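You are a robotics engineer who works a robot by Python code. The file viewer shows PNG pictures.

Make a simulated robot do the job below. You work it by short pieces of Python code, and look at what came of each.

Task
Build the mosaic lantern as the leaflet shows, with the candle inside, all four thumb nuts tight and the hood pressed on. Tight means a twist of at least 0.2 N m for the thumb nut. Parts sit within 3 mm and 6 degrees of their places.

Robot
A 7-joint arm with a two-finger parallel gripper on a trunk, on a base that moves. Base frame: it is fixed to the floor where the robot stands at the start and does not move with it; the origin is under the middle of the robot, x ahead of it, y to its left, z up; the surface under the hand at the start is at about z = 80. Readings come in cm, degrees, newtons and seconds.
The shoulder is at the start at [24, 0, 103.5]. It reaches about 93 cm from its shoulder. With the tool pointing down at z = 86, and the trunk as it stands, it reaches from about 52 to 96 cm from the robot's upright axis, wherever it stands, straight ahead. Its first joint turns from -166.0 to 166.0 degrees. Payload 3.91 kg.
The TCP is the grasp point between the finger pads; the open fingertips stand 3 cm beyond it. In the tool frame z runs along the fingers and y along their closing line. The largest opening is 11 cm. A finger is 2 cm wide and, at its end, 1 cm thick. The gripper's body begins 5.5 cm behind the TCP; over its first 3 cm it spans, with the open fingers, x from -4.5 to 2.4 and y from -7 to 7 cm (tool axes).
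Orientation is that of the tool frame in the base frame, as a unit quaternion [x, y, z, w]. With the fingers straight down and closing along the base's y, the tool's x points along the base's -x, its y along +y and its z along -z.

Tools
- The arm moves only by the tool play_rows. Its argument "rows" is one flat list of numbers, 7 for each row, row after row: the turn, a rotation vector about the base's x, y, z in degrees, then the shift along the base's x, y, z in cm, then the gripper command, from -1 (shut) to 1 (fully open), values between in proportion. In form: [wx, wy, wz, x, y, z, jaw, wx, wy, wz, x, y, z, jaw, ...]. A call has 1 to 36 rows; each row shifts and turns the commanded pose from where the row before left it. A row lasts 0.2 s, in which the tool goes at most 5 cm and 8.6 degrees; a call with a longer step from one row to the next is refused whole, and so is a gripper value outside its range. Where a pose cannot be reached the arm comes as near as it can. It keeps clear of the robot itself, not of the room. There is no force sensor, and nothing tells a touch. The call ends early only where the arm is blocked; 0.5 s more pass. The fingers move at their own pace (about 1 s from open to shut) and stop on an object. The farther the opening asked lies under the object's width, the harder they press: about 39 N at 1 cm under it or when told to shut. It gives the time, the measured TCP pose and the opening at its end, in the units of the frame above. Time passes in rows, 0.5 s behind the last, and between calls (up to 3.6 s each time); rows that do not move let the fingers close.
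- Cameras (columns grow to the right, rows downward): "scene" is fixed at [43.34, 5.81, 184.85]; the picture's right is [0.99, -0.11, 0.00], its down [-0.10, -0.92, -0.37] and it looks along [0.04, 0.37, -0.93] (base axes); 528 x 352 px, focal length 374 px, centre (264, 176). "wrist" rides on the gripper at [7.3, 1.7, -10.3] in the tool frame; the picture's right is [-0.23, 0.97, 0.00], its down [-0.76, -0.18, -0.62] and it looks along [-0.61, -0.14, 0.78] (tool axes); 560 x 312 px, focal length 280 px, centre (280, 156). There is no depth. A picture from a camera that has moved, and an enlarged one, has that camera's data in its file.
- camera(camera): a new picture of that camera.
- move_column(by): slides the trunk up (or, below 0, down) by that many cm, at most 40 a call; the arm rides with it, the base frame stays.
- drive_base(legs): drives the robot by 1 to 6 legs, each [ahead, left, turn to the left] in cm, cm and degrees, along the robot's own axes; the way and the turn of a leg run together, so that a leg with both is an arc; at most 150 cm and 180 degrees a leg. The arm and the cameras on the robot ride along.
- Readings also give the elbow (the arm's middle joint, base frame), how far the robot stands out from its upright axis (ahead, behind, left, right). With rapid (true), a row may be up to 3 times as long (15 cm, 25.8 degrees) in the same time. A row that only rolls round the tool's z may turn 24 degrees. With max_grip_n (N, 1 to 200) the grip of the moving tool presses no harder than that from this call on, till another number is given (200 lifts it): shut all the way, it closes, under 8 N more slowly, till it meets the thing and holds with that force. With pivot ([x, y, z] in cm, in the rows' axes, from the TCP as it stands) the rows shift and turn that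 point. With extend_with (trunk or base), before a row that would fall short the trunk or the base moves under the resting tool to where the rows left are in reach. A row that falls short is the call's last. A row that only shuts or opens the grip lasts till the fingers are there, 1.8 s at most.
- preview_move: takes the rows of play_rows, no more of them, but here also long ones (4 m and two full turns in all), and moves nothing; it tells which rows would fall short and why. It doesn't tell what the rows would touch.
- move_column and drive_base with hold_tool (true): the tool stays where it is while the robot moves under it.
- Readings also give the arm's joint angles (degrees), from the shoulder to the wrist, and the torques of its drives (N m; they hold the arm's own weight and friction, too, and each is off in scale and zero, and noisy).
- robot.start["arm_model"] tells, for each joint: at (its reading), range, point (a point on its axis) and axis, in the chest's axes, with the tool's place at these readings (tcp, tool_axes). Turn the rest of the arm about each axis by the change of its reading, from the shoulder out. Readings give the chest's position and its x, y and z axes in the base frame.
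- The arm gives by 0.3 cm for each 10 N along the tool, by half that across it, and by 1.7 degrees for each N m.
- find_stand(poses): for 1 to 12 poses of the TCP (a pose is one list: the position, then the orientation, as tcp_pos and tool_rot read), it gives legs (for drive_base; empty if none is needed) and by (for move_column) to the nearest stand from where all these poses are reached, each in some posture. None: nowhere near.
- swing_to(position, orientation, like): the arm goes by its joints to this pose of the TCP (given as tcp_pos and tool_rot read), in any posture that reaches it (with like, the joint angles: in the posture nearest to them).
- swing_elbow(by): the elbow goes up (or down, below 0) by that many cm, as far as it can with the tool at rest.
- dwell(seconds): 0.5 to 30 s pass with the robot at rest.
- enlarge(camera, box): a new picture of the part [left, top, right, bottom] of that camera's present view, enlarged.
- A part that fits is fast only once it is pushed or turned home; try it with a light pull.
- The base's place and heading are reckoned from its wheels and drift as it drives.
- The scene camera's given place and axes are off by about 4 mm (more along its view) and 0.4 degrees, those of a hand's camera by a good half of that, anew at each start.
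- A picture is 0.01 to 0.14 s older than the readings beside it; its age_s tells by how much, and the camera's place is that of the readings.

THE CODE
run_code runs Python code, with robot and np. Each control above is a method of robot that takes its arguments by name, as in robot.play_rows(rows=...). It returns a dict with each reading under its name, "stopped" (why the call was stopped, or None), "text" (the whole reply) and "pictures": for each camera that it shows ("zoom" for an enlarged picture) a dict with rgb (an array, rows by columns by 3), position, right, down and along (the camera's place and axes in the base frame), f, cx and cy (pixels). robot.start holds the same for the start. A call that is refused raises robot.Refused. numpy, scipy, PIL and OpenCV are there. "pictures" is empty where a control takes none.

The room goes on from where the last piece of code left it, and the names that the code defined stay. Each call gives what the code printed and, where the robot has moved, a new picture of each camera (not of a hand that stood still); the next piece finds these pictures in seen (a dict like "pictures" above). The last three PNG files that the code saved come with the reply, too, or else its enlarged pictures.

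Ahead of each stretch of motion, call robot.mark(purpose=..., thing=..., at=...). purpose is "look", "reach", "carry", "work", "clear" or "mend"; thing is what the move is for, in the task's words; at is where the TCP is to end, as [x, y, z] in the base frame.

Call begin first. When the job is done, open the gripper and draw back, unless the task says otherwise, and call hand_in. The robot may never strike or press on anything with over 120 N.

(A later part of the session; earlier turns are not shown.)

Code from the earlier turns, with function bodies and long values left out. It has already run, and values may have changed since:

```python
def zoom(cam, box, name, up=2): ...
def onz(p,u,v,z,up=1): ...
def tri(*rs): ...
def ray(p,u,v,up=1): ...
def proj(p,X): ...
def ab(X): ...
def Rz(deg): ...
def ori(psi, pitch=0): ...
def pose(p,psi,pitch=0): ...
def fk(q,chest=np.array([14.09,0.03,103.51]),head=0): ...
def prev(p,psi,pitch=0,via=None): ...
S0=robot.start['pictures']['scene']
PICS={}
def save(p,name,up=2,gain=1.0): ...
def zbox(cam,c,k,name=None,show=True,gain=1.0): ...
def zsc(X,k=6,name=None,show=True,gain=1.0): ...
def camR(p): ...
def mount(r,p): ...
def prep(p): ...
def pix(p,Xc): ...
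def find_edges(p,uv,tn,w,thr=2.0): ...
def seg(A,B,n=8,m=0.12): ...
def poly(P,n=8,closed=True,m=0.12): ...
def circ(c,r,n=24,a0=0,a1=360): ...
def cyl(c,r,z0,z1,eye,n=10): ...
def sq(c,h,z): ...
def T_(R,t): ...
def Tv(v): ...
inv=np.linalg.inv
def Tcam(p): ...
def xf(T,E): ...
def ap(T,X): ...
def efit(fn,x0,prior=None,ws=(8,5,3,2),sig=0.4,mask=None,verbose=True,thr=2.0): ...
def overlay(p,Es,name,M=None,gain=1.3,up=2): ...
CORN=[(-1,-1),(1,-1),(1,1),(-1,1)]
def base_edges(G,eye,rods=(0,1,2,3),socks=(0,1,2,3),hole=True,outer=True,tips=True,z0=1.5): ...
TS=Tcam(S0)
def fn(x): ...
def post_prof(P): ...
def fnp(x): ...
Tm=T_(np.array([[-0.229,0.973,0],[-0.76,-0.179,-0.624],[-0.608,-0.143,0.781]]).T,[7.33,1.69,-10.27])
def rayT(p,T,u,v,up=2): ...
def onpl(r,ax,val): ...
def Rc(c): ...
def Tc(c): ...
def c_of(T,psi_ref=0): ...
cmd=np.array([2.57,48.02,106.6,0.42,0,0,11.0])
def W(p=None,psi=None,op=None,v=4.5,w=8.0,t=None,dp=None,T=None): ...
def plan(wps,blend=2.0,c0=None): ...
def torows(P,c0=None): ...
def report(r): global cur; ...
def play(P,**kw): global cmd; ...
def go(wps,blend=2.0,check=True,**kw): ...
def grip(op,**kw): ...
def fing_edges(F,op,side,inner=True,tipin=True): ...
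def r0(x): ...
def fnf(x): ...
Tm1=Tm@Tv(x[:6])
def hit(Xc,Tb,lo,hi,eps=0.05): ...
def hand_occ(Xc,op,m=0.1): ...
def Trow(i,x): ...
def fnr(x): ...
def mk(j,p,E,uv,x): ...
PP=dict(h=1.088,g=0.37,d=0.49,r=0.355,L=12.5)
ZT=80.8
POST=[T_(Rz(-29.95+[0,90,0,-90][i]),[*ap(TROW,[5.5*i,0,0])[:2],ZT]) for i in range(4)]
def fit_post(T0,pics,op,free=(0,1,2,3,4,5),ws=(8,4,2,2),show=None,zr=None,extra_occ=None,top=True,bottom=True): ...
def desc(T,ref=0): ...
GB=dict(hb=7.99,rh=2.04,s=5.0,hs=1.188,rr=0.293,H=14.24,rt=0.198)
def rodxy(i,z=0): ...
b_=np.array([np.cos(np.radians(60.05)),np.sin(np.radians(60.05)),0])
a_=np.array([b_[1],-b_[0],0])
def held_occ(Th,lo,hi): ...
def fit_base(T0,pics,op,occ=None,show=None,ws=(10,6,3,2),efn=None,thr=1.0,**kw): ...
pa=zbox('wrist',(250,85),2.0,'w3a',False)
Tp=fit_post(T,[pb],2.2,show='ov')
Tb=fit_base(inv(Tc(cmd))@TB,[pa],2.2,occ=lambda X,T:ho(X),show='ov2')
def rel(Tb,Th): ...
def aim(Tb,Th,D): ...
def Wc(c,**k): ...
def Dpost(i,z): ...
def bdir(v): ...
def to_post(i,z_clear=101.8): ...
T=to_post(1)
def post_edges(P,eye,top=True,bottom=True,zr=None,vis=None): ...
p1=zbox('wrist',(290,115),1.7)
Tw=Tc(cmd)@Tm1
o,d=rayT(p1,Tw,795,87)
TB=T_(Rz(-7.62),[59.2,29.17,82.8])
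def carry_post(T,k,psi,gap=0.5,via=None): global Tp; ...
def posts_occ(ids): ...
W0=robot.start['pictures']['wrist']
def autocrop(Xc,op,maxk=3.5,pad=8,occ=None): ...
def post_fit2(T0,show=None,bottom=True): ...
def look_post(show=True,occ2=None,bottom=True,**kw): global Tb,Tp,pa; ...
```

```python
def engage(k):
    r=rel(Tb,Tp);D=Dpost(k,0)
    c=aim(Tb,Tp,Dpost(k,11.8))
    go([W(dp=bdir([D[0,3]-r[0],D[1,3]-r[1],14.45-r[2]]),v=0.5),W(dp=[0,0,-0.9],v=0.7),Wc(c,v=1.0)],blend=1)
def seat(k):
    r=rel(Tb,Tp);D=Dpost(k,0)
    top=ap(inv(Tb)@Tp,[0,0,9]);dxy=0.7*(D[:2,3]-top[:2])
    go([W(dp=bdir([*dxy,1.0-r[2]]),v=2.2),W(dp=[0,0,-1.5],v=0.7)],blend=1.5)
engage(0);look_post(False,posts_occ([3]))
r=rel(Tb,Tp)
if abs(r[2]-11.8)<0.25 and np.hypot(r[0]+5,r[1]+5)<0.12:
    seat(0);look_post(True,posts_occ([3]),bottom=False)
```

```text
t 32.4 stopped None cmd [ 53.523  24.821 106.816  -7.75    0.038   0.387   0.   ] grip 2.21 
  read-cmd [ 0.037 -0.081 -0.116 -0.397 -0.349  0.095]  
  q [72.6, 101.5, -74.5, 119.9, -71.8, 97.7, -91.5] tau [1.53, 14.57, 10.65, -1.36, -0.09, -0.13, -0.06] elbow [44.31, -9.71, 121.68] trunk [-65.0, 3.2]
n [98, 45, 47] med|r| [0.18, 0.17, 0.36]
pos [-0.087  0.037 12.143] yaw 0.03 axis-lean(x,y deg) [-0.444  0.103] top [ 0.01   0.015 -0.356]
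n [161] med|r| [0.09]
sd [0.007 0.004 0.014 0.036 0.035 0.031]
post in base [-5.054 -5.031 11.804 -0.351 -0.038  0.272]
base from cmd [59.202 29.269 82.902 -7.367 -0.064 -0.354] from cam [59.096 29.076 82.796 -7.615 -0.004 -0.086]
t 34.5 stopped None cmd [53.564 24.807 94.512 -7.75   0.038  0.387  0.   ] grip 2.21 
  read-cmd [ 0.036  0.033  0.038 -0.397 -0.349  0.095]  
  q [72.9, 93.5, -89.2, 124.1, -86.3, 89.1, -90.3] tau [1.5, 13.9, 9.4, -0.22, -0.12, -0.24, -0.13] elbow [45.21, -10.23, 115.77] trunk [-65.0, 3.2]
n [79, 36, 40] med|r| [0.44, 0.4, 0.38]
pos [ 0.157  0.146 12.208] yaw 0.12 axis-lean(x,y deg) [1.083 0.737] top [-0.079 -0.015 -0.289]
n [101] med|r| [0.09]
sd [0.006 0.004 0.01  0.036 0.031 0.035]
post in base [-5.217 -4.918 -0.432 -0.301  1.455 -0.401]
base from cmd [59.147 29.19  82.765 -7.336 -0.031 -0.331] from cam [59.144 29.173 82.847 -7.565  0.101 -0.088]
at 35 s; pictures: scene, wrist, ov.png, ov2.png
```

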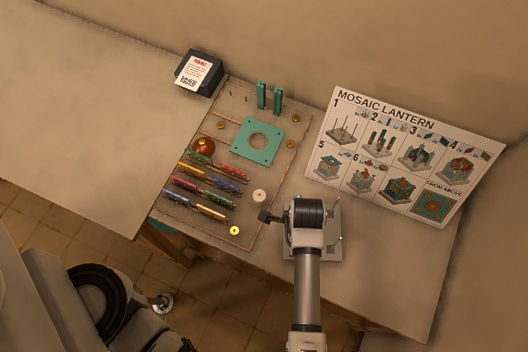

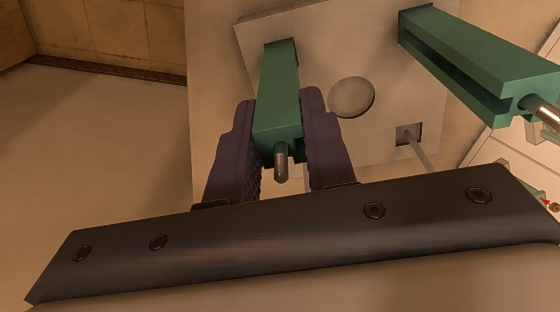

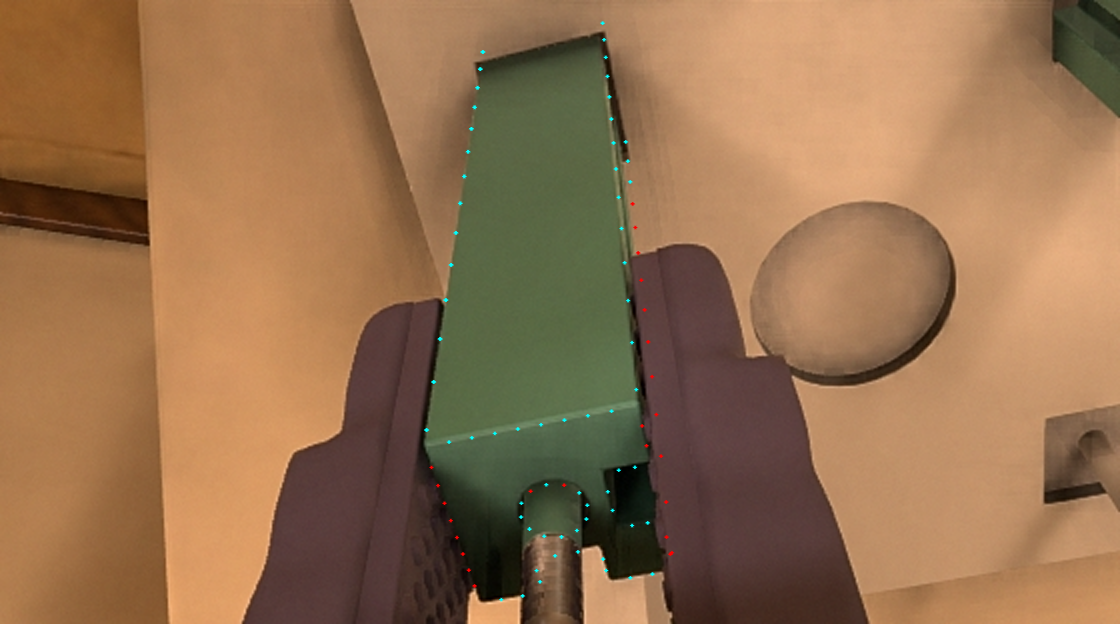

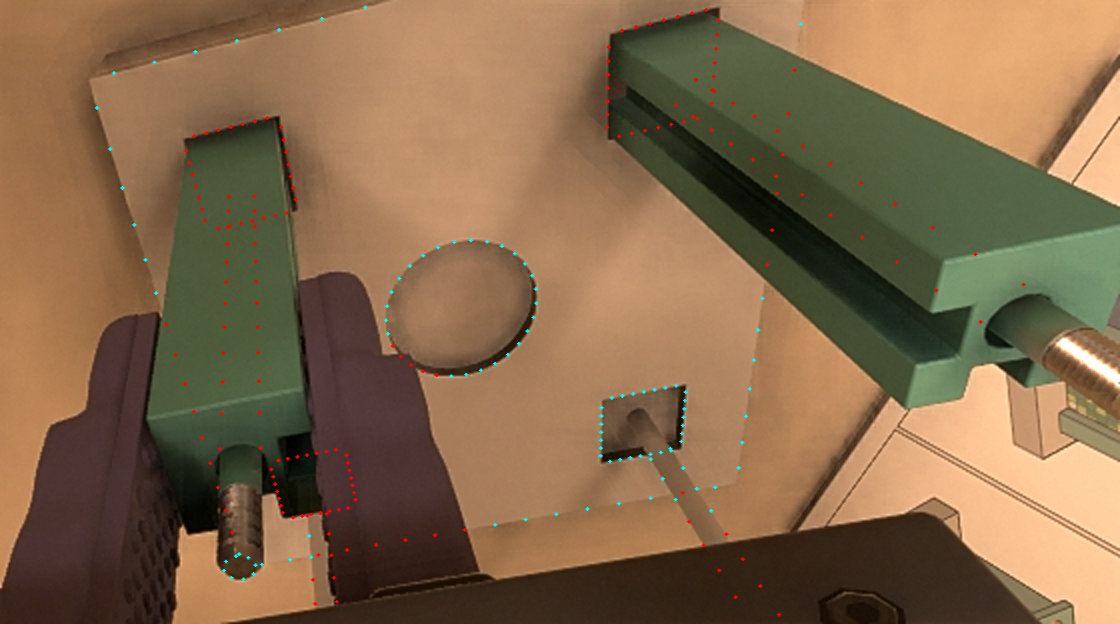

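```python
TB=T_(Rz(-7.6),[59.17,29.17,82.82])
T=to_post(2)
```

```text
t 35.3 stopped None cmd [53.564 24.807 94.512 -7.75   0.038  0.387  3.8  ] grip 3.81 
  read-cmd [ 0.126 -0.007 -0.052  0.069 -0.358 -0.021]  
  q [72.9, 93.4, -89.3, 124.1, -86.5, 89.0, -90.8] tau [1.13, 14.89, 10.15, -0.17, -0.08, 0.0, -0.1] elbow [45.07, -10.26, 115.71] trunk [-65.0, 3.2]
t 39.2 stopped None cmd [49.102 71.478 93.    60.05   0.     0.     3.8  ] grip 3.81 
  read-cmd [ 0.008  0.012 -0.05   0.108 -0.668  0.01 ]  
  q [-6.8, 91.2, -92.7, 48.2, -87.4, 89.3, -154.7] tau [1.82, 25.08, 8.04, 0.02, -0.11, -0.05, -0.07] elbow [42.66, 36.22, 114.09] trunk [-65.0, 3.2]
n [84] med|r| [0.19]
sd [0.004 0.017 0.024 0.063 0.036 0.18 ]
pos [-0.134  0.005 12.147] yaw -90.45 axis-lean(x,y deg) [-0.417  0.265]
top [-0.043 -0.053 -0.352]
at 39 s; pictures: scene, wrist, ov.png
```

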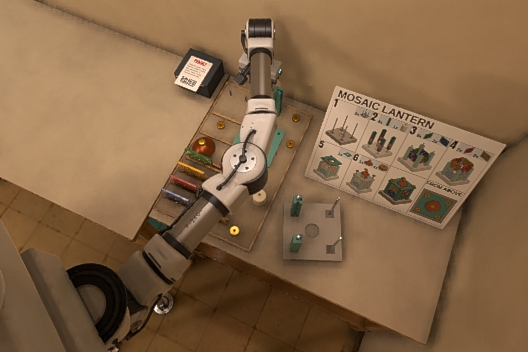

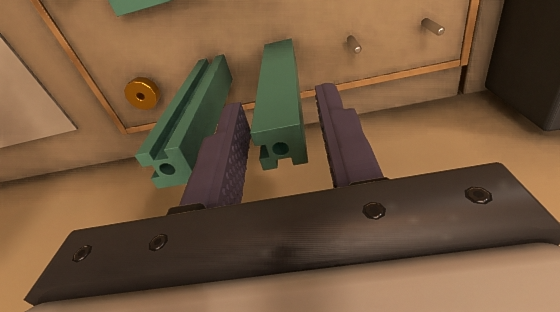

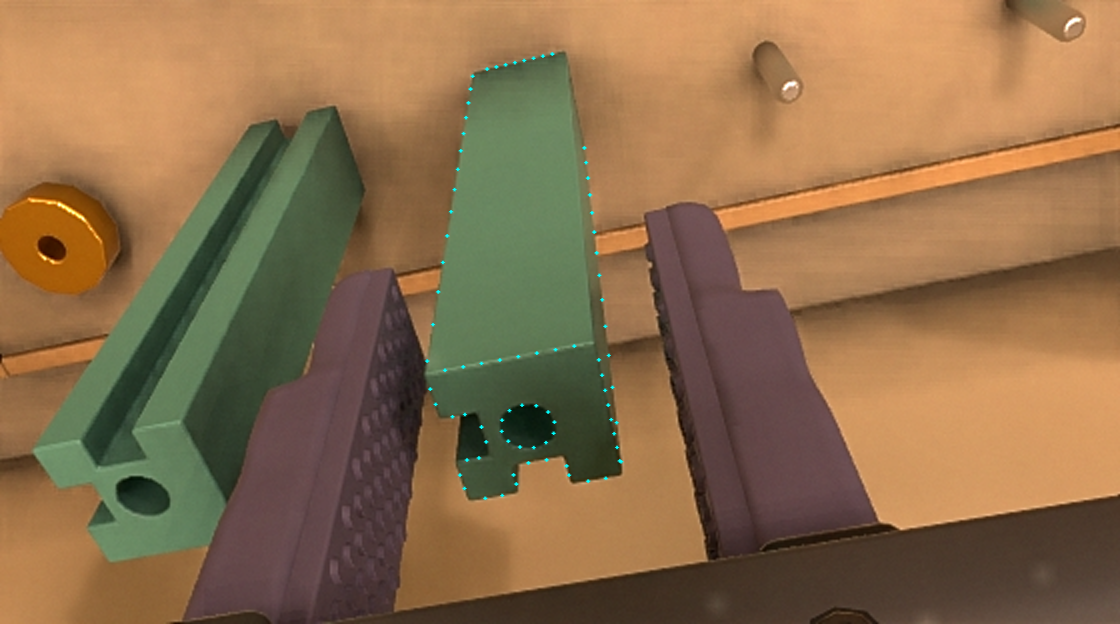

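```python
def carry_post(T,k,psi,gap=0.5,via=None):
    global Tp
    grip(0,max_grip_n=20)
    Tp=post_fit2(T);print(desc(Tp))
    c=c_of(TB@Dpost(k,14.24+gap)@inv(Tp),psi);print('hover',c)
    robot.mark(purpose='carry',thing='post',at=c[:3].tolist())
    via=via if via is not None else [-2,6,1.5]
    go([W(dp=[0,0,5.5],v=2.0),W(dp=-4*b_+[0,0,4],psi=cmd[3]-10,v=3.5),W(c[:3]+via,c[3]+12,t=c[4:6],w=8.4),W(c[:3]+[0,0,0.6],c[3],v=2.5),W(c[:3],v=0.6)])
carry_post(T,2,-97.6,via=[-1,4,1.5])
look_post(True,posts_occ([0,3]))
```

```text
t 40.4 stopped None cmd [49.102 71.478 93.    60.05   0.     0.     0.   ] grip 2.19 
  read-cmd [-0.052 -0.038 -0.15   0.108 -0.198 -0.115]  
  q [-6.4, 91.2, -92.6, 49.0, -87.5, 88.9, -154.4] tau [0.67, 24.2, 8.5, -0.36, -0.08, 0.16, -0.11] elbow [42.97, 35.78, 113.98] trunk [-65.0, 3.2]
n [91, 44, 39] med|r| [0.18, 0.15, 0.35]
pos [-0.051  0.043 12.191] yaw -89.98 axis-lean(x,y deg) [0.015 0.214]
hover [ 64.797  33.518 109.751 -97.622   0.014   0.214]
t 46.0 stopped None cmd [ 64.797  33.518 109.751 -97.622   0.014   0.214   0.   ] grip 2.19 
  read-cmd [-0.007 -0.058 -0.081  0.08  -0.23   0.206]  
  q [53.4, 109.9, -85.1, 89.4, -69.8, 95.0, -14.2] tau [1.1, 18.13, 10.41, -1.81, -0.13, -0.15, -0.2] elbow [48.27, 1.41, 125.95] trunk [-65.0, 3.2]
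n [91, 44, 41] med|r| [0.28, 0.15, 0.66]
pos [-0.056  0.043 12.215] yaw -89.95 axis-lean(x,y deg) [0.14  0.245] top [-0.086 -0.01  -0.285]
n [99] med|r| [0.07]
sd [0.004 0.006 0.018 0.042 0.04  0.042]
post in base [   4.906    5.      14.648 -179.893    0.061    0.025]
base from cmd [59.284 29.195 82.867 -7.682 -0.111 -0.137] from cam [59.282 29.054 82.789 -7.609  0.004 -0.145]
at 46 s; pictures: scene, wrist, ov.png, ov2.png
```

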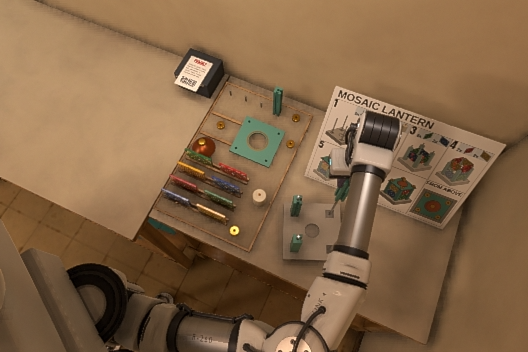

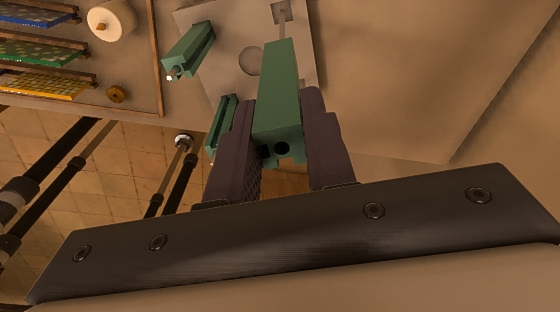

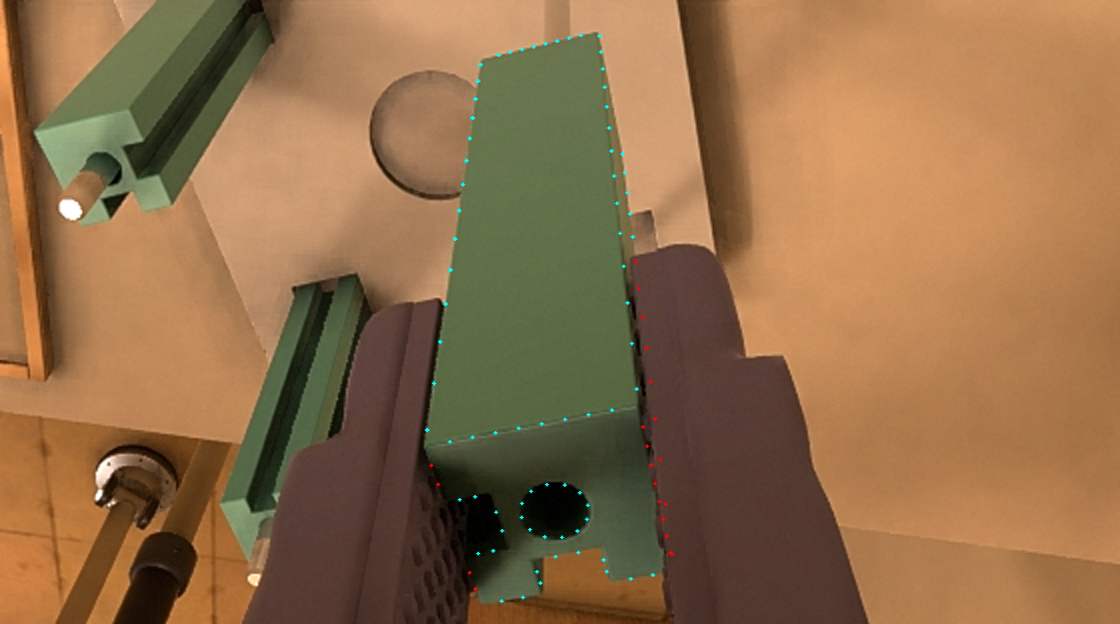

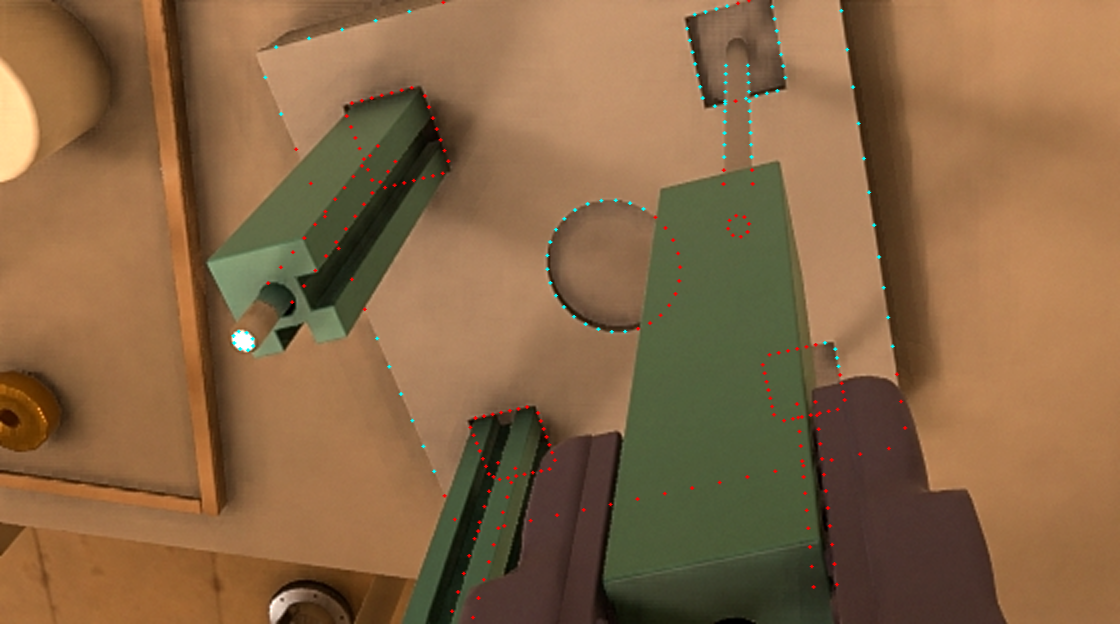

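```python
zbox('wrist',(80,60),3,'w_candle',False)
def on_rod(k,ids):
    engage(k);look_post(False,posts_occ(ids))
    r=rel(Tb,Tp)
    if abs(r[2]-11.8)<0.25 and np.hypot(r[0]-5*CORN[k][0],r[1]-5*CORN[k][1])<0.13:
        seat(k);look_post(False,posts_occ(ids));zbox('wrist',(283,102),2.0,'chk',True,1.4)
    else: print('NOT seated')
on_rod(2,[0,3])
```

```text
t 47.3 stopped None cmd [ 64.881  33.508 106.903 -97.729   0.031   0.151   0.   ] grip 2.19 
  read-cmd [ 0.179  0.102 -0.033  0.187 -0.247  0.27 ]  
  q [53.6, 107.9, -87.0, 91.0, -71.7, 92.8, -13.7] tau [1.02, 18.53, 10.64, -1.93, -0.12, -0.03, -0.05] elbow [48.88, 1.32, 124.75] trunk [-65.0, 3.2]
n [91, 44, 39] med|r| [0.35, 0.27, 0.56]
pos [-0.044  0.044 12.166] yaw -89.95 axis-lean(x,y deg) [-0.026  0.193] top [-0.038  0.002 -0.333]
n [97] med|r| [0.07]
sd [0.006 0.006 0.019 0.048 0.05  0.049]
post in base [   5.063    5.019   11.883 -179.846    0.096    0.202]
base from cmd [59.22  29.219 82.825 -7.838 -0.16  -0.166] from cam [59.23  29.124 82.861 -7.574  0.047 -0.087]
t 49.4 stopped None cmd [ 64.822  33.48   94.52  -97.729   0.031   0.151   0.   ] grip 2.19 
  read-cmd [ 0.128 -0.03  -0.04   0.187 -0.01   0.173]  
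  q [53.6, 99.4, -96.2, 95.5, -80.9, 83.2, -11.3] tau [1.06, 17.74, 10.1, -0.91, -0.15, -0.26, -0.14] elbow [50.18, 0.46, 118.71] trunk [-65.0, 3.2]
n [90, 43, 40] med|r| [0.33, 0.26, 0.43]
pos [-0.002  0.049 12.118] yaw -89.95 axis-lean(x,y deg) [0.252 0.257] top [-0.057 -0.007 -0.382]
n [64] med|r| [0.09]
sd [0.007 0.005 0.01  0.037 0.031 0.043]
post in base [   5.04     4.996   -0.364 -179.83     0.06    -0.119]
base from cmd [59.163 29.216 82.739 -7.849 -0.18  -0.119] from cam [59.056 29.135 82.735 -7.656 -0.035 -0.115]
at 49 s; pictures: scene, wrist, chk.png
```

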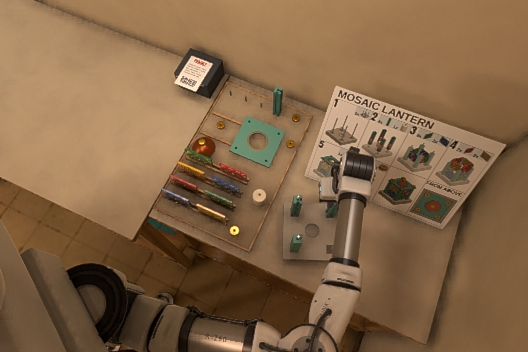

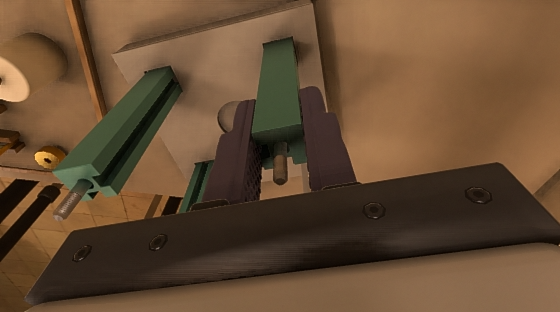

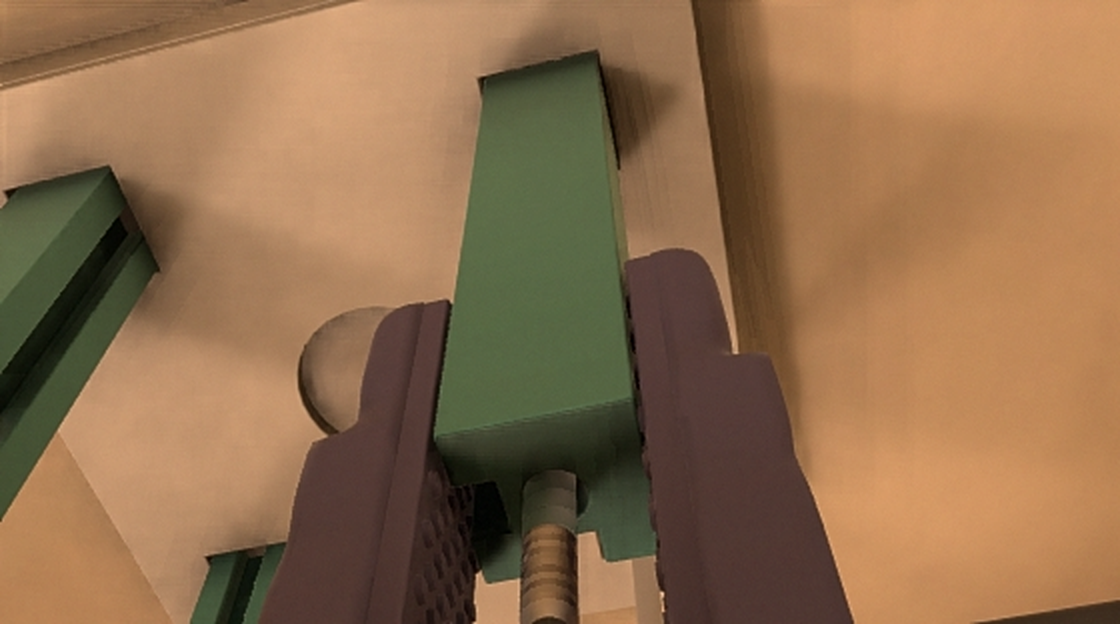

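```python
TB=T_(Rz(-7.62),[59.19,29.18,82.8])
def to_post(i,z_clear=101.8):
    pg=np.array([*POST[i][:2,3],93.0])
    robot.mark(purpose='clear',thing='post',at=[cmd[0],cmd[1],z_clear])
    grip(3.8)
    robot.mark(purpose='reach',thing='post',at=pg.tolist())
    go([W([cmd[0],cmd[1],z_clear+0.7],v=3.5),W(pg-7*b_+[0,0,6.5],52,t=[0,0],w=8.4),W(pg+[0,0,3.0],60.05,v=3.2),W(pg,v=1.8)])
    p1=zbox('wrist',(290,115),1.7)
    T=fit_post(inv(Tc(cmd))@POST[i],[p1],3.8,show='ov');print(desc(T));print('top',ap(T,[0,0,12.5]))
    return T
T=to_post(3)
zbox('wrist',(215,90),4,'w_nutfar',True);W4=cmd.copy();T4=T.copy()
```

```text
t 50.2 stopped None cmd [ 64.822  33.48   94.52  -97.729   0.031   0.151   3.8  ] grip 3.79 
  read-cmd [ 0.078 -0.19  -0.11   0.187 -0.01   0.173]  
  q [53.6, 99.3, -96.3, 95.5, -80.9, 83.1, -11.2] tau [0.89, 18.44, 10.73, -0.73, -0.08, 0.01, -0.08] elbow [50.18, 0.46, 118.71] trunk [-65.0, 3.2]
t 56.0 stopped None cmd [53.867 68.732 93.    60.05   0.     0.     3.8  ] grip 3.79 
  read-cmd [ 0.033  0.018 -0.02   0.207 -0.099 -0.058]  
  q [-2.0, 91.4, -92.9, 48.5, -87.1, 88.8, -159.3] tau [1.49, 24.92, 7.92, -0.02, -0.13, -0.1, -0.02] elbow [44.77, 33.59, 114.26] trunk [-65.0, 3.2]
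n [110] med|r| [0.18]
sd [0.016 0.004 0.022 0.032 0.062 0.131]
pos [-0.019  0.007 12.181] yaw 179.67 axis-lean(x,y deg) [-0.007  0.148]
top [-0.018 -0.025 -0.319]
at 56 s; pictures: scene, wrist, ov.png, w_nutfar.png
```

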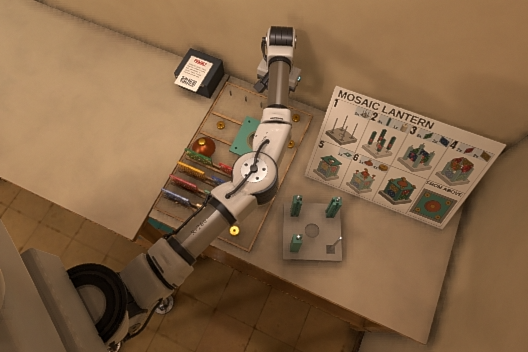

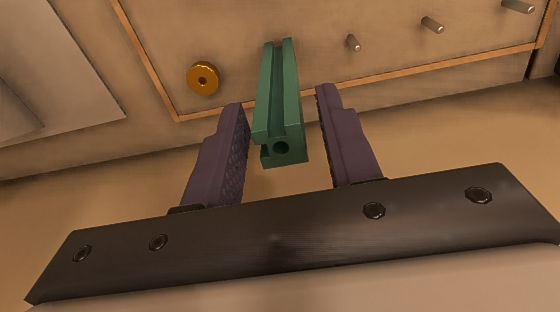

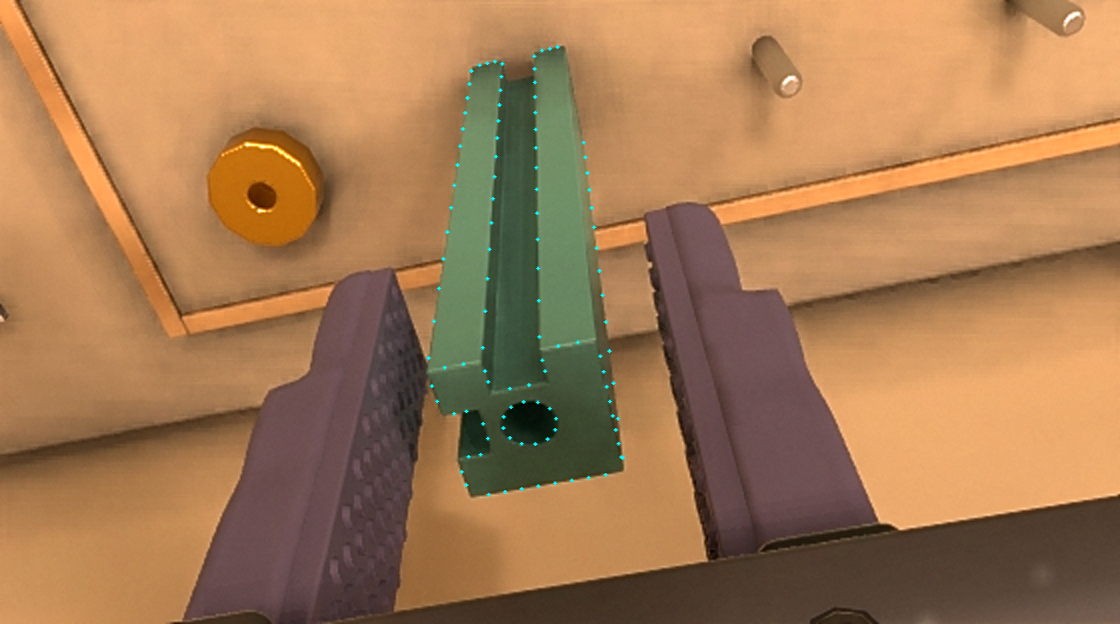

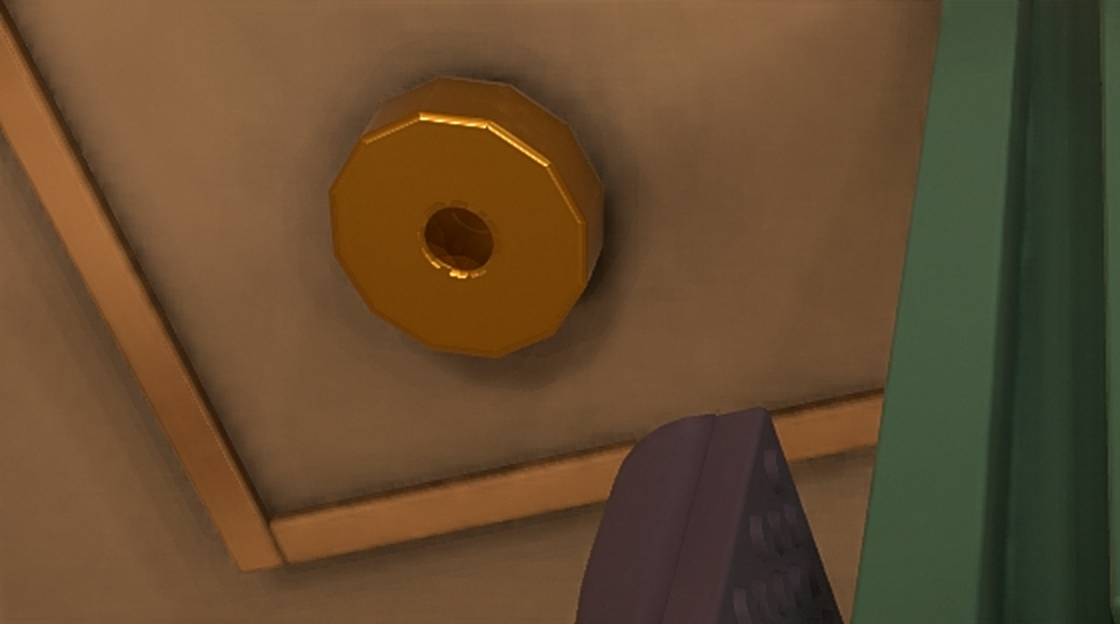

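```python
grip(0,max_grip_n=20)
Tp=post_fit2(T);print(desc(Tp))
c=c_of(TB@Dpost(1,14.24+0.5)@inv(Tp),-97.6);print('hover',c)
robot.mark(purpose='carry',thing='post',at=c[:3].tolist())
go([W(dp=[0,0,5.5],v=2.0),W(dp=-4*b_+[0,0,4],psi=cmd[3]-10,v=3.5),W([57.5,44,111.5],-25,w=8.4),W(c[:3]+[-0.7,2.5,1.5],c[3]+6,t=c[4:6],w=8.4),W(c[:3]+[0,0,0.6],c[3],v=2.5),W(c[:3],v=0.6)])
look_post(True,posts_occ([0,2,3]))
```

```text
t 57.4 stopped None cmd [53.867 68.732 93.    60.05   0.     0.     0.   ] grip 2.19 
  read-cmd [ 0.053 -0.002 -0.02   0.051 -0.042 -0.156]  
  q [-2.0, 91.4, -92.9, 48.5, -87.1, 88.8, -159.3] tau [1.17, 24.88, 8.14, -0.48, -0.04, 0.03, -0.1] elbow [44.7, 33.64, 114.0] trunk [-65.0, 3.2]
n [117, 64, 44] med|r| [0.21, 0.28, 0.41]
pos [-0.029  0.034 12.188] yaw -179.98 axis-lean(x,y deg) [0.061 0.133]
hover [ 63.483  23.604 109.728 -97.636  -0.042   0.14 ]
t 63.0 stopped None cmd [ 63.483  23.604 109.728 -97.636  -0.042   0.14    0.   ] grip 2.19 
  read-cmd [-0.033 -0.024 -0.018  0.256  0.301  0.087]  
  q [69.7, 112.2, -83.4, 99.9, -66.7, 92.2, -20.1] tau [0.65, 16.26, 10.52, -2.21, -0.1, -0.18, -0.03] elbow [44.16, -6.86, 127.04] trunk [-65.0, 3.2]
n [117, 64, 40] med|r| [0.28, 0.36, 0.33]
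pos [-0.027  0.035 12.181] yaw -179.94 axis-lean(x,y deg) [0.076 0.17 ] top [-0.044 -0.002 -0.319]
n [72] med|r| [0.12]
sd [0.005 0.005 0.015 0.036 0.031 0.047]
post in base [ 4.937 -4.886 14.727 90.299 -0.016 -0.216]
base from cmd [59.262 29.028 82.8   -7.88   0.006  0.201] from cam [59.13  29.067 82.725 -7.53   0.074 -0.065]
at 63 s; pictures: scene, wrist, ov.png, ov2.png
```

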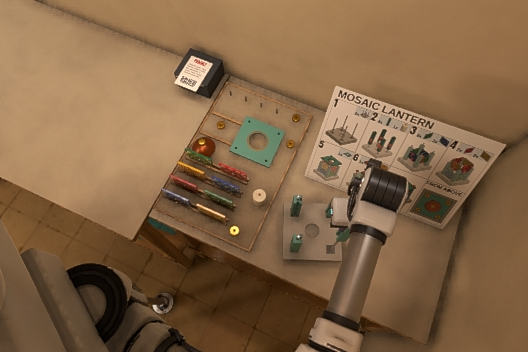

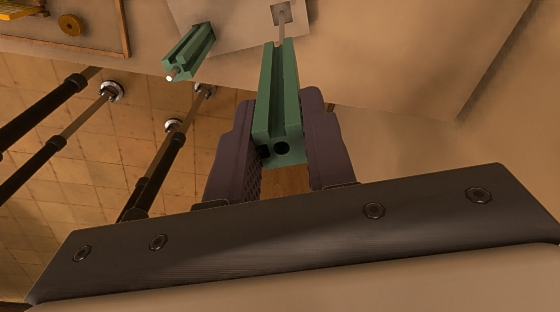

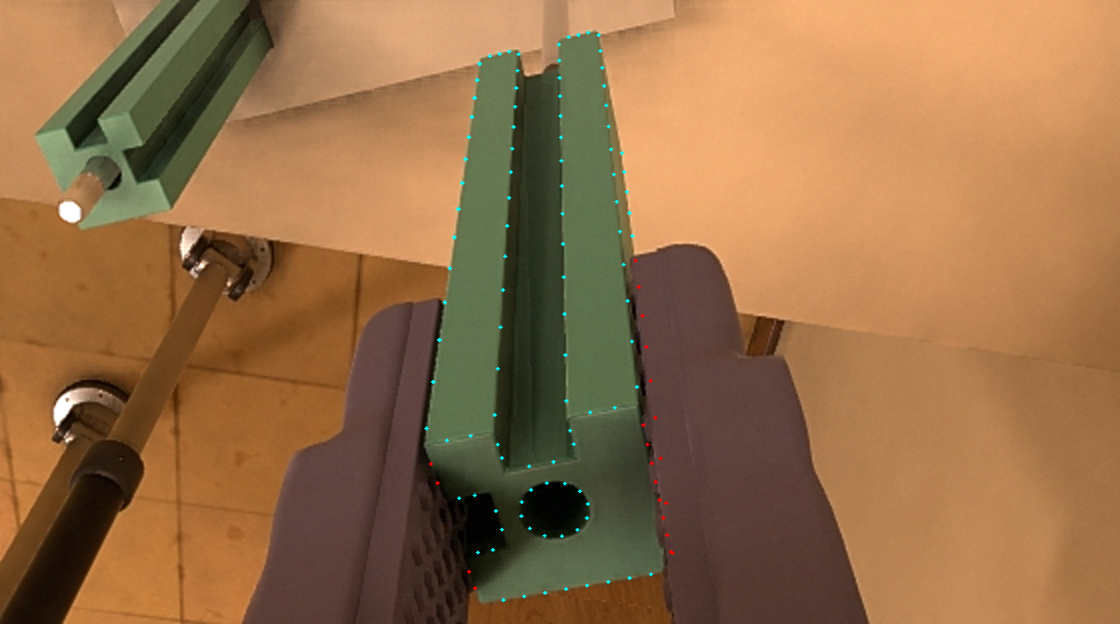

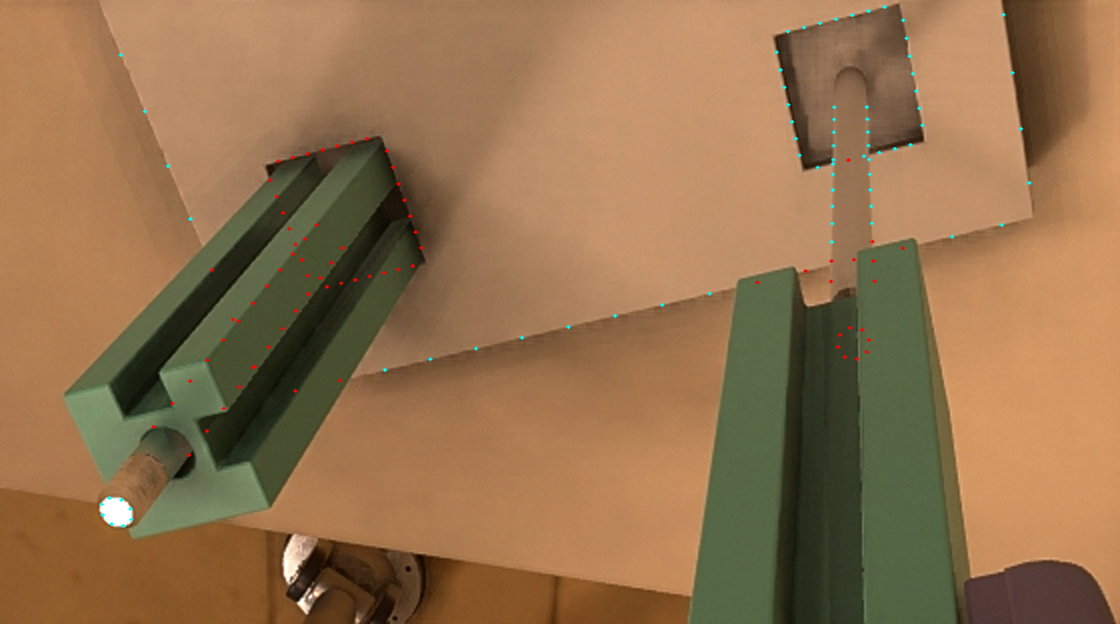

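```python
on_rod(1,[0,2,3])
```

```text
t 64.4 stopped None cmd [ 63.539  23.517 106.801 -97.936  -0.253   0.185   0.   ] grip 2.19 
  read-cmd [ 0.011  0.083 -0.141 -0.091 -0.047  0.161]  
  q [69.5, 110.4, -86.0, 101.7, -69.0, 90.1, -18.8] tau [1.13, 17.27, 10.65, -1.94, -0.16, -0.14, -0.05] elbow [44.45, -7.23, 126.24] trunk [-65.0, 3.2]
n [116, 64, 40] med|r| [0.25, 0.37, 0.25]
pos [-0.026  0.036 12.178] yaw -179.94 axis-lean(x,y deg) [0.062 0.165] top [-0.04  -0.    -0.322]
n [68] med|r| [0.12]
sd [0.005 0.006 0.015 0.039 0.039 0.052]
post in base [ 4.962 -5.014 11.763 89.789  0.097  0.299]
base from cmd [59.307 29.077 82.858 -7.662 -0.123 -0.069] from cam [59.217 29.17  82.769 -7.601 -0.015 -0.118]
t 66.3 stopped None cmd [ 63.551  23.492  94.538 -97.936  -0.253   0.185   0.   ] grip 2.19 
  read-cmd [ 0.089  0.138  0.062 -0.091 -0.047  0.161]  
  q [68.3, 102.2, -96.9, 105.8, -79.8, 80.6, -15.8] tau [-0.29, 16.03, 10.66, -1.25, -0.08, -0.65, -0.07] elbow [45.91, -7.41, 120.59] trunk [-65.0, 3.2]
n [116, 64, 44] med|r| [0.22, 0.45, 0.35]
pos [-0.031  0.028 12.195] yaw -179.92 axis-lean(x,y deg) [0.091 0.147] top [-0.051 -0.004 -0.305]
n [64] med|r| [0.11]
sd [0.006 0.006 0.008 0.041 0.038 0.066]
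post in base [ 4.961 -5.026 -0.416 89.832  0.048  0.317]
base from cmd [59.292 29.047 82.767 -7.692 -0.064 -0.124] from cam [59.272 29.1   82.795 -7.649 -0.01  -0.129]
at 66 s; pictures: scene, wrist, chk.png
```

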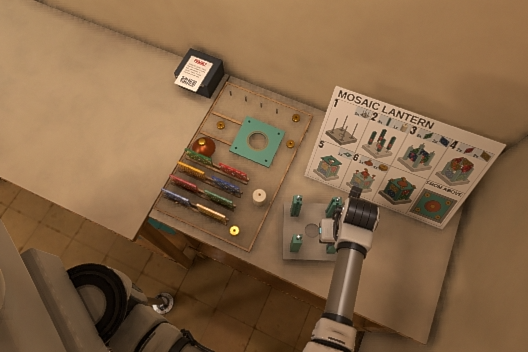

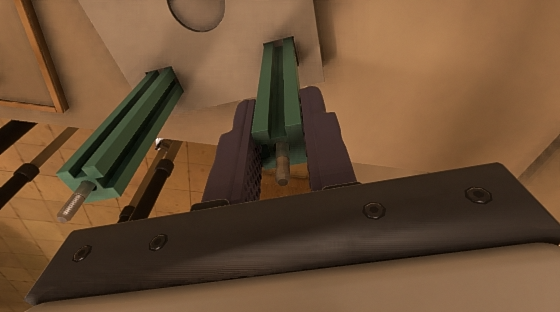

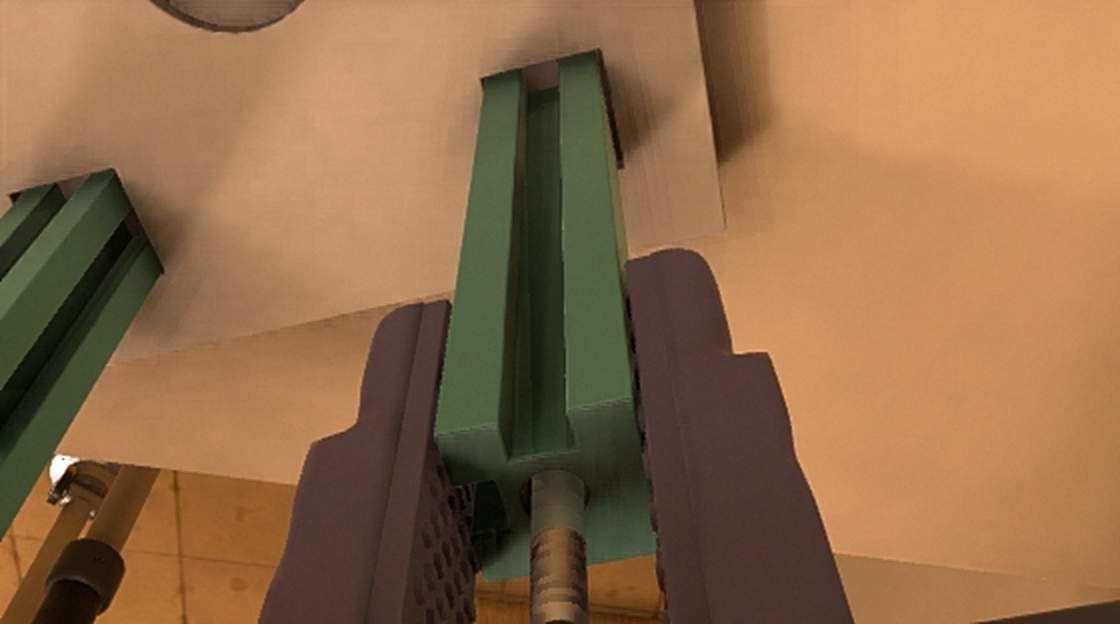

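```python
TB=T_(Rz(-7.62),[59.22,29.14,82.8])
A_s=np.array([[40.333,76.665],[59.321,28.528]]);A_r=np.array([[39.571,76.971],[59.22,29.14]])
ds,dr=A_s[1]-A_s[0],A_r[1]-A_r[0];print(np.linalg.norm(ds),np.linalg.norm(dr))
th=np.degrees(np.arctan2(dr[1],dr[0])-np.arctan2(ds[1],ds[0]));print(th)
TRS=T_(Rz(th),[*A_r.mean(0),80.8])@T_(np.eye(3),[*-A_s.mean(0),-80.68])
TSr=TRS@TS   # scene camera in the robot's frame
def zr_(X,k=6,name=None,show=True,gain=1.0): return zbox('scene',pix(S0,ap(inv(TSr),X)),k,name,show,gain)
pc=zr_([45.5,40,83],6,'s_candle2',False)
def candle_edges(r,h,eye,rt=None):
    a=np.degrees(np.arctan2(eye[1],eye[0]))
    return np.concatenate([circ([0,0,h],r-0.03,30),cyl((0,0),r,0.4,h-0.4,eye,8),circ([0,0,0],r-0.03,10,a-65,a+65)])
c0=onpl(rayT(PICS['s_candle'],TSr,670,152),2,85.2)
def f(x):
    T=inv(TSr)@T_(np.eye(3),[x[0],x[1],ZT]);return [(pc,xf(T,candle_edges(x[2],x[3],inv(T)[:3,3])))]
x,sd,M=efit(f,[c0[0],c0[1],1.85,4.4],ws=(6,4,2),thr=1.0);print(x,sd);CAND=x
overlay(pc,f(x)[0][1],'ov',M[0])
zr_([30,46,84],3.6,'s_rack',True,1.2)
zr_([36,43,84],6,'s_rackR',False);zr_([26,49,84],5.5,'s_rackL',False)
zr_([63,22,103],4,'s_hand2',True,1.5);
```

```text
51.74664156252076 51.7096486354336
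0.8057578438902423
n [56] med|r| [0.12]
[45.575 40.147  1.91   3.958] [0.004 0.015 0.004 0.046]
at 66 s; pictures: ov.png, s_rack.png, s_hand2.png
```

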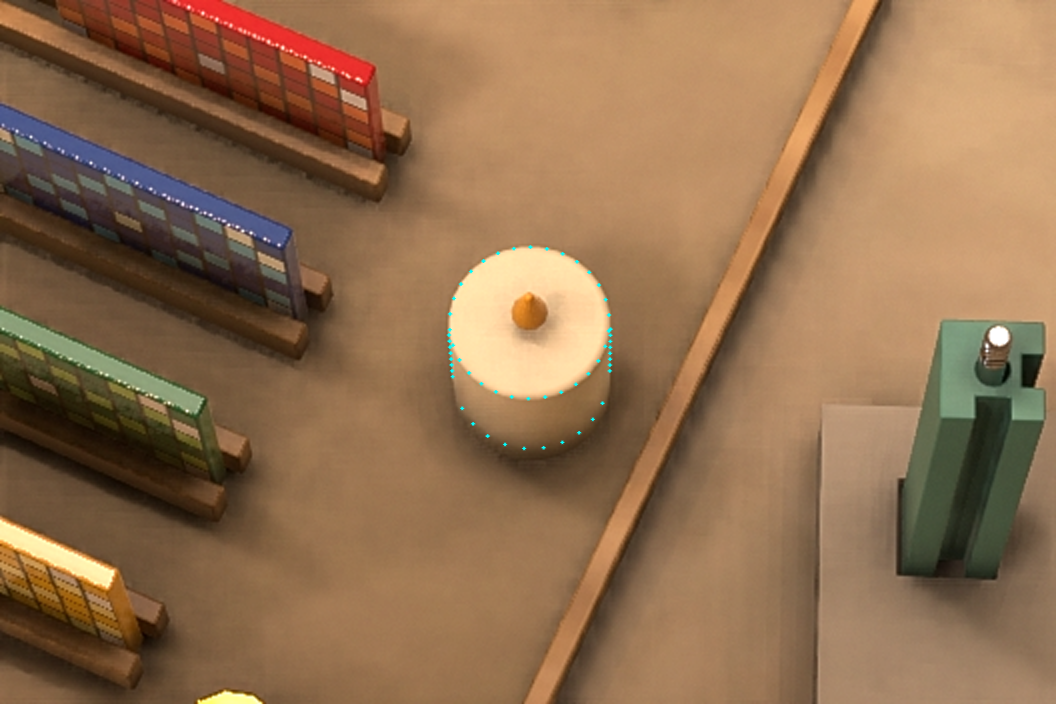

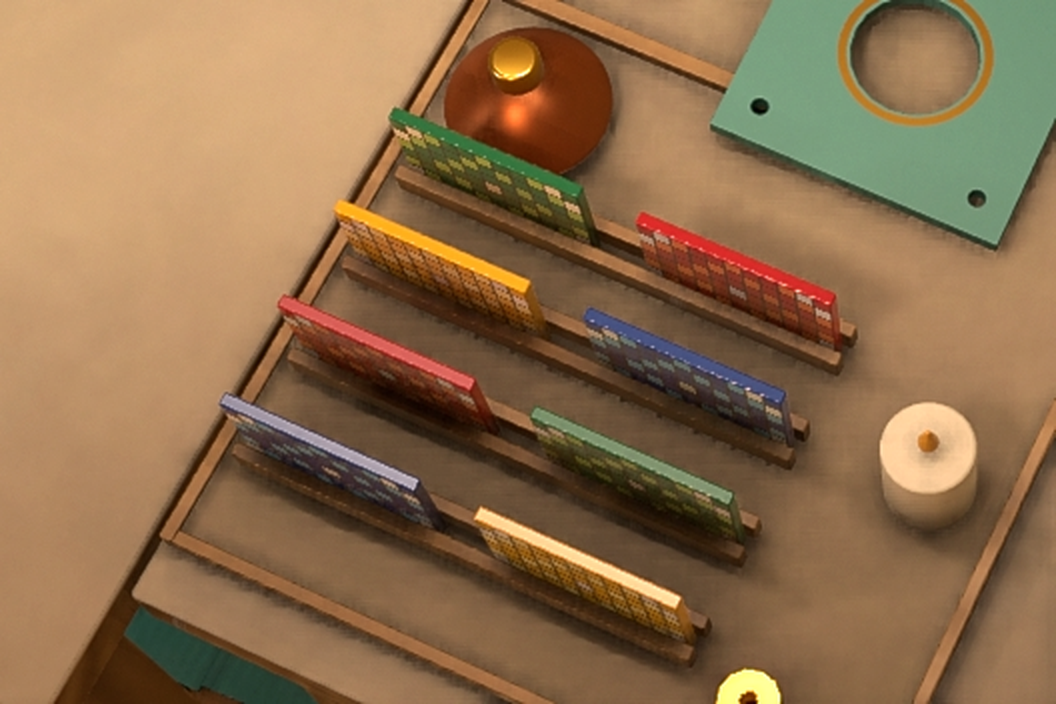

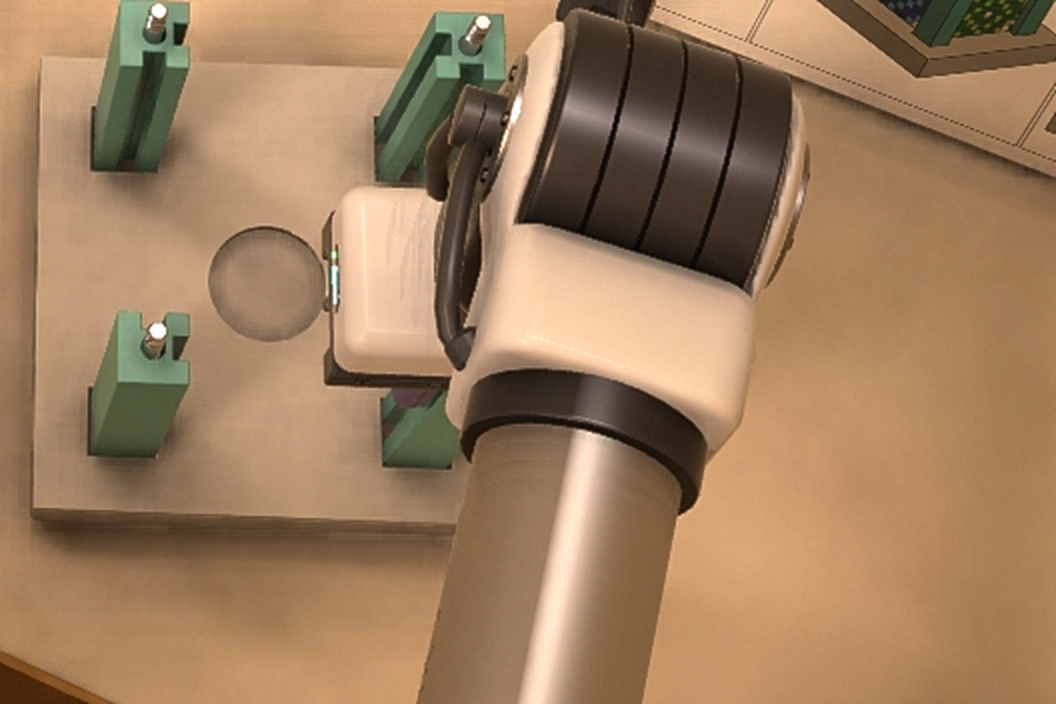

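```python
Tt=Tc(np.array([2.57,48.02,106.6,0.42,0,0]));Tcs=inv(Tt)@TSr
print('rear box',[onpl(rayT(PICS['s_hand'],Tcs,u,v),0,-4.5) for u,v in [(466,396),(471,327),(428,280),(420,345)]])
print('rear box x=-2.4',[onpl(rayT(PICS['s_hand'],Tcs,u,v),0,-2.4) for u,v in [(400,508),(415,400),(363,350)]])
# panes: origin at the middle of the top face, x along the pane
def pane_edges(Q,eye,hmax=3.5,bottom=False,n=1):
    w,t,H=Q['w']/2,Q['t']/2,Q['H'];E=[]
    P=[[-w,-t,0],[w,-t,0],[w,t,0],[-w,t,0]]
    for i in range(4): E.append(seg(P[i],P[(i+1)%4],(20 if i%2==0 else 2)*n,0.04 if i%2==0 else 0.33))
    vx=1 if eye[0]>w else(-1 if eye[0]<-w else 0);vy=1 if eye[1]>t else(-1 if eye[1]<-t else 0)
    for sx in(1,-1):
        for sy in(1,-1):
            if sx==vx or sy==vy: E.append(seg([sx*w,sy*t,-0.3],[sx*w,sy*t,-hmax],8*n,0))
    if bottom and vy: E.append(seg([-w,vy*t,-H],[w,vy*t,-H],20*n,0.04))
    return np.concatenate(E)
tops={'G1':((394,115),(580,189)),'R1':((641,218),(834,297)),'Y1':((339,207),(528,285)),'B1':((589,314),(785,396)),'R2':((282,302),(473,383)),'G2':((535,414),(734,497)),'B2':((223,400),(417,483)),'Y2':((479,513),(682,600))}
PANE={}
for k,(A,B) in tops.items():
    a,b=[onpl(rayT(PICS['s_rack'],TSr,*q),2,ZT+6) for q in (A,B)]
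    PANE[k]=T_(Rz(-29.95),(a+b)/2)
    p=PICS['s_rackL' if k in('G1','Y1','R2','B2') else 's_rackR'];eye=(inv(PANE[k])@TSr)[:3,3]
    def f(x): return [(p,xf(inv(TSr)@PANE[k]@Tv([x[0],x[1],0,x[5],0,x[2]]),pane_edges(dict(w=x[3],t=x[4],H=6),eye)))]
    x,sd,M=efit(f,[0,0,0,8.5,0.5,0],prior=lambda x:x[5:]/2,ws=(4,2,2),verbose=False)
    PANE[k]=PANE[k]@Tv([x[0],x[1],0,0,0,0]);print(k,PANE[k][:3,3],'a,b',PANE[k][:3,3]@a_,PANE[k][:3,3]@b_,x[2:],sd[5])
    if k=='B1': overlay(p,f(x)[0][1],'ov',M[0])
```

```text
rear box [array([-4.5  , -1.488, -5.951]), array([-4.5  ,  1.293, -6.031]), array([-4.5  ,  1.364, -9.321]), array([-4.5  , -1.278, -9.43 ])]
rear box x=-2.4 [array([-2.4  , -5.591, -5.7  ]), array([-2.4  , -1.152, -5.403]), array([-2.4  , -1.102, -9.146])]
G1 [28.971 53.683 86.8  ] a,b -1.6986757730365778 60.978194082426775 [-0.034  8.54   0.553 -0.437] 0.3000472417322397
R1 [38.664 48.062 86.8  ] a,b 9.505978662287657 60.946998856350895 [-0.061  8.577  0.537 -0.243] 0.3998286403672109
Y1 [26.708 49.79  86.8  ] a,b -1.7164413115843768 56.47503036490353 [ 0.     8.496  0.545 -0.312] 0.3087219599266842
B1 [36.399 44.195 86.8  ] a,b 9.474104398216673 56.46511167242206 [-0.028  8.553  0.537 -0.231] 0.34657163214872316
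R2 [24.454 45.891 86.8  ] a,b -1.7222338896232599 51.97178694258806 [0.088 8.628 0.433 0.202] 0.30299300847893823
G2 [34.159 40.273 86.8  ] a,b 9.491587582174423 51.949087810949656 [-0.043  8.651  0.439 -0.366] 0.36509450206485594
B2 [22.25  41.983 86.8  ] a,b -1.6813036738945106 47.485206080659225 [-0.037  8.496  0.423  0.89 ] 0.24780498852412502
Y2 [31.94  36.381 86.8  ] a,b 9.511565226964253 47.46822178181552 [-0.009  8.619  0.471 -1.106] 0.3444112936177719
at 66 s; pictures: ov.png
```

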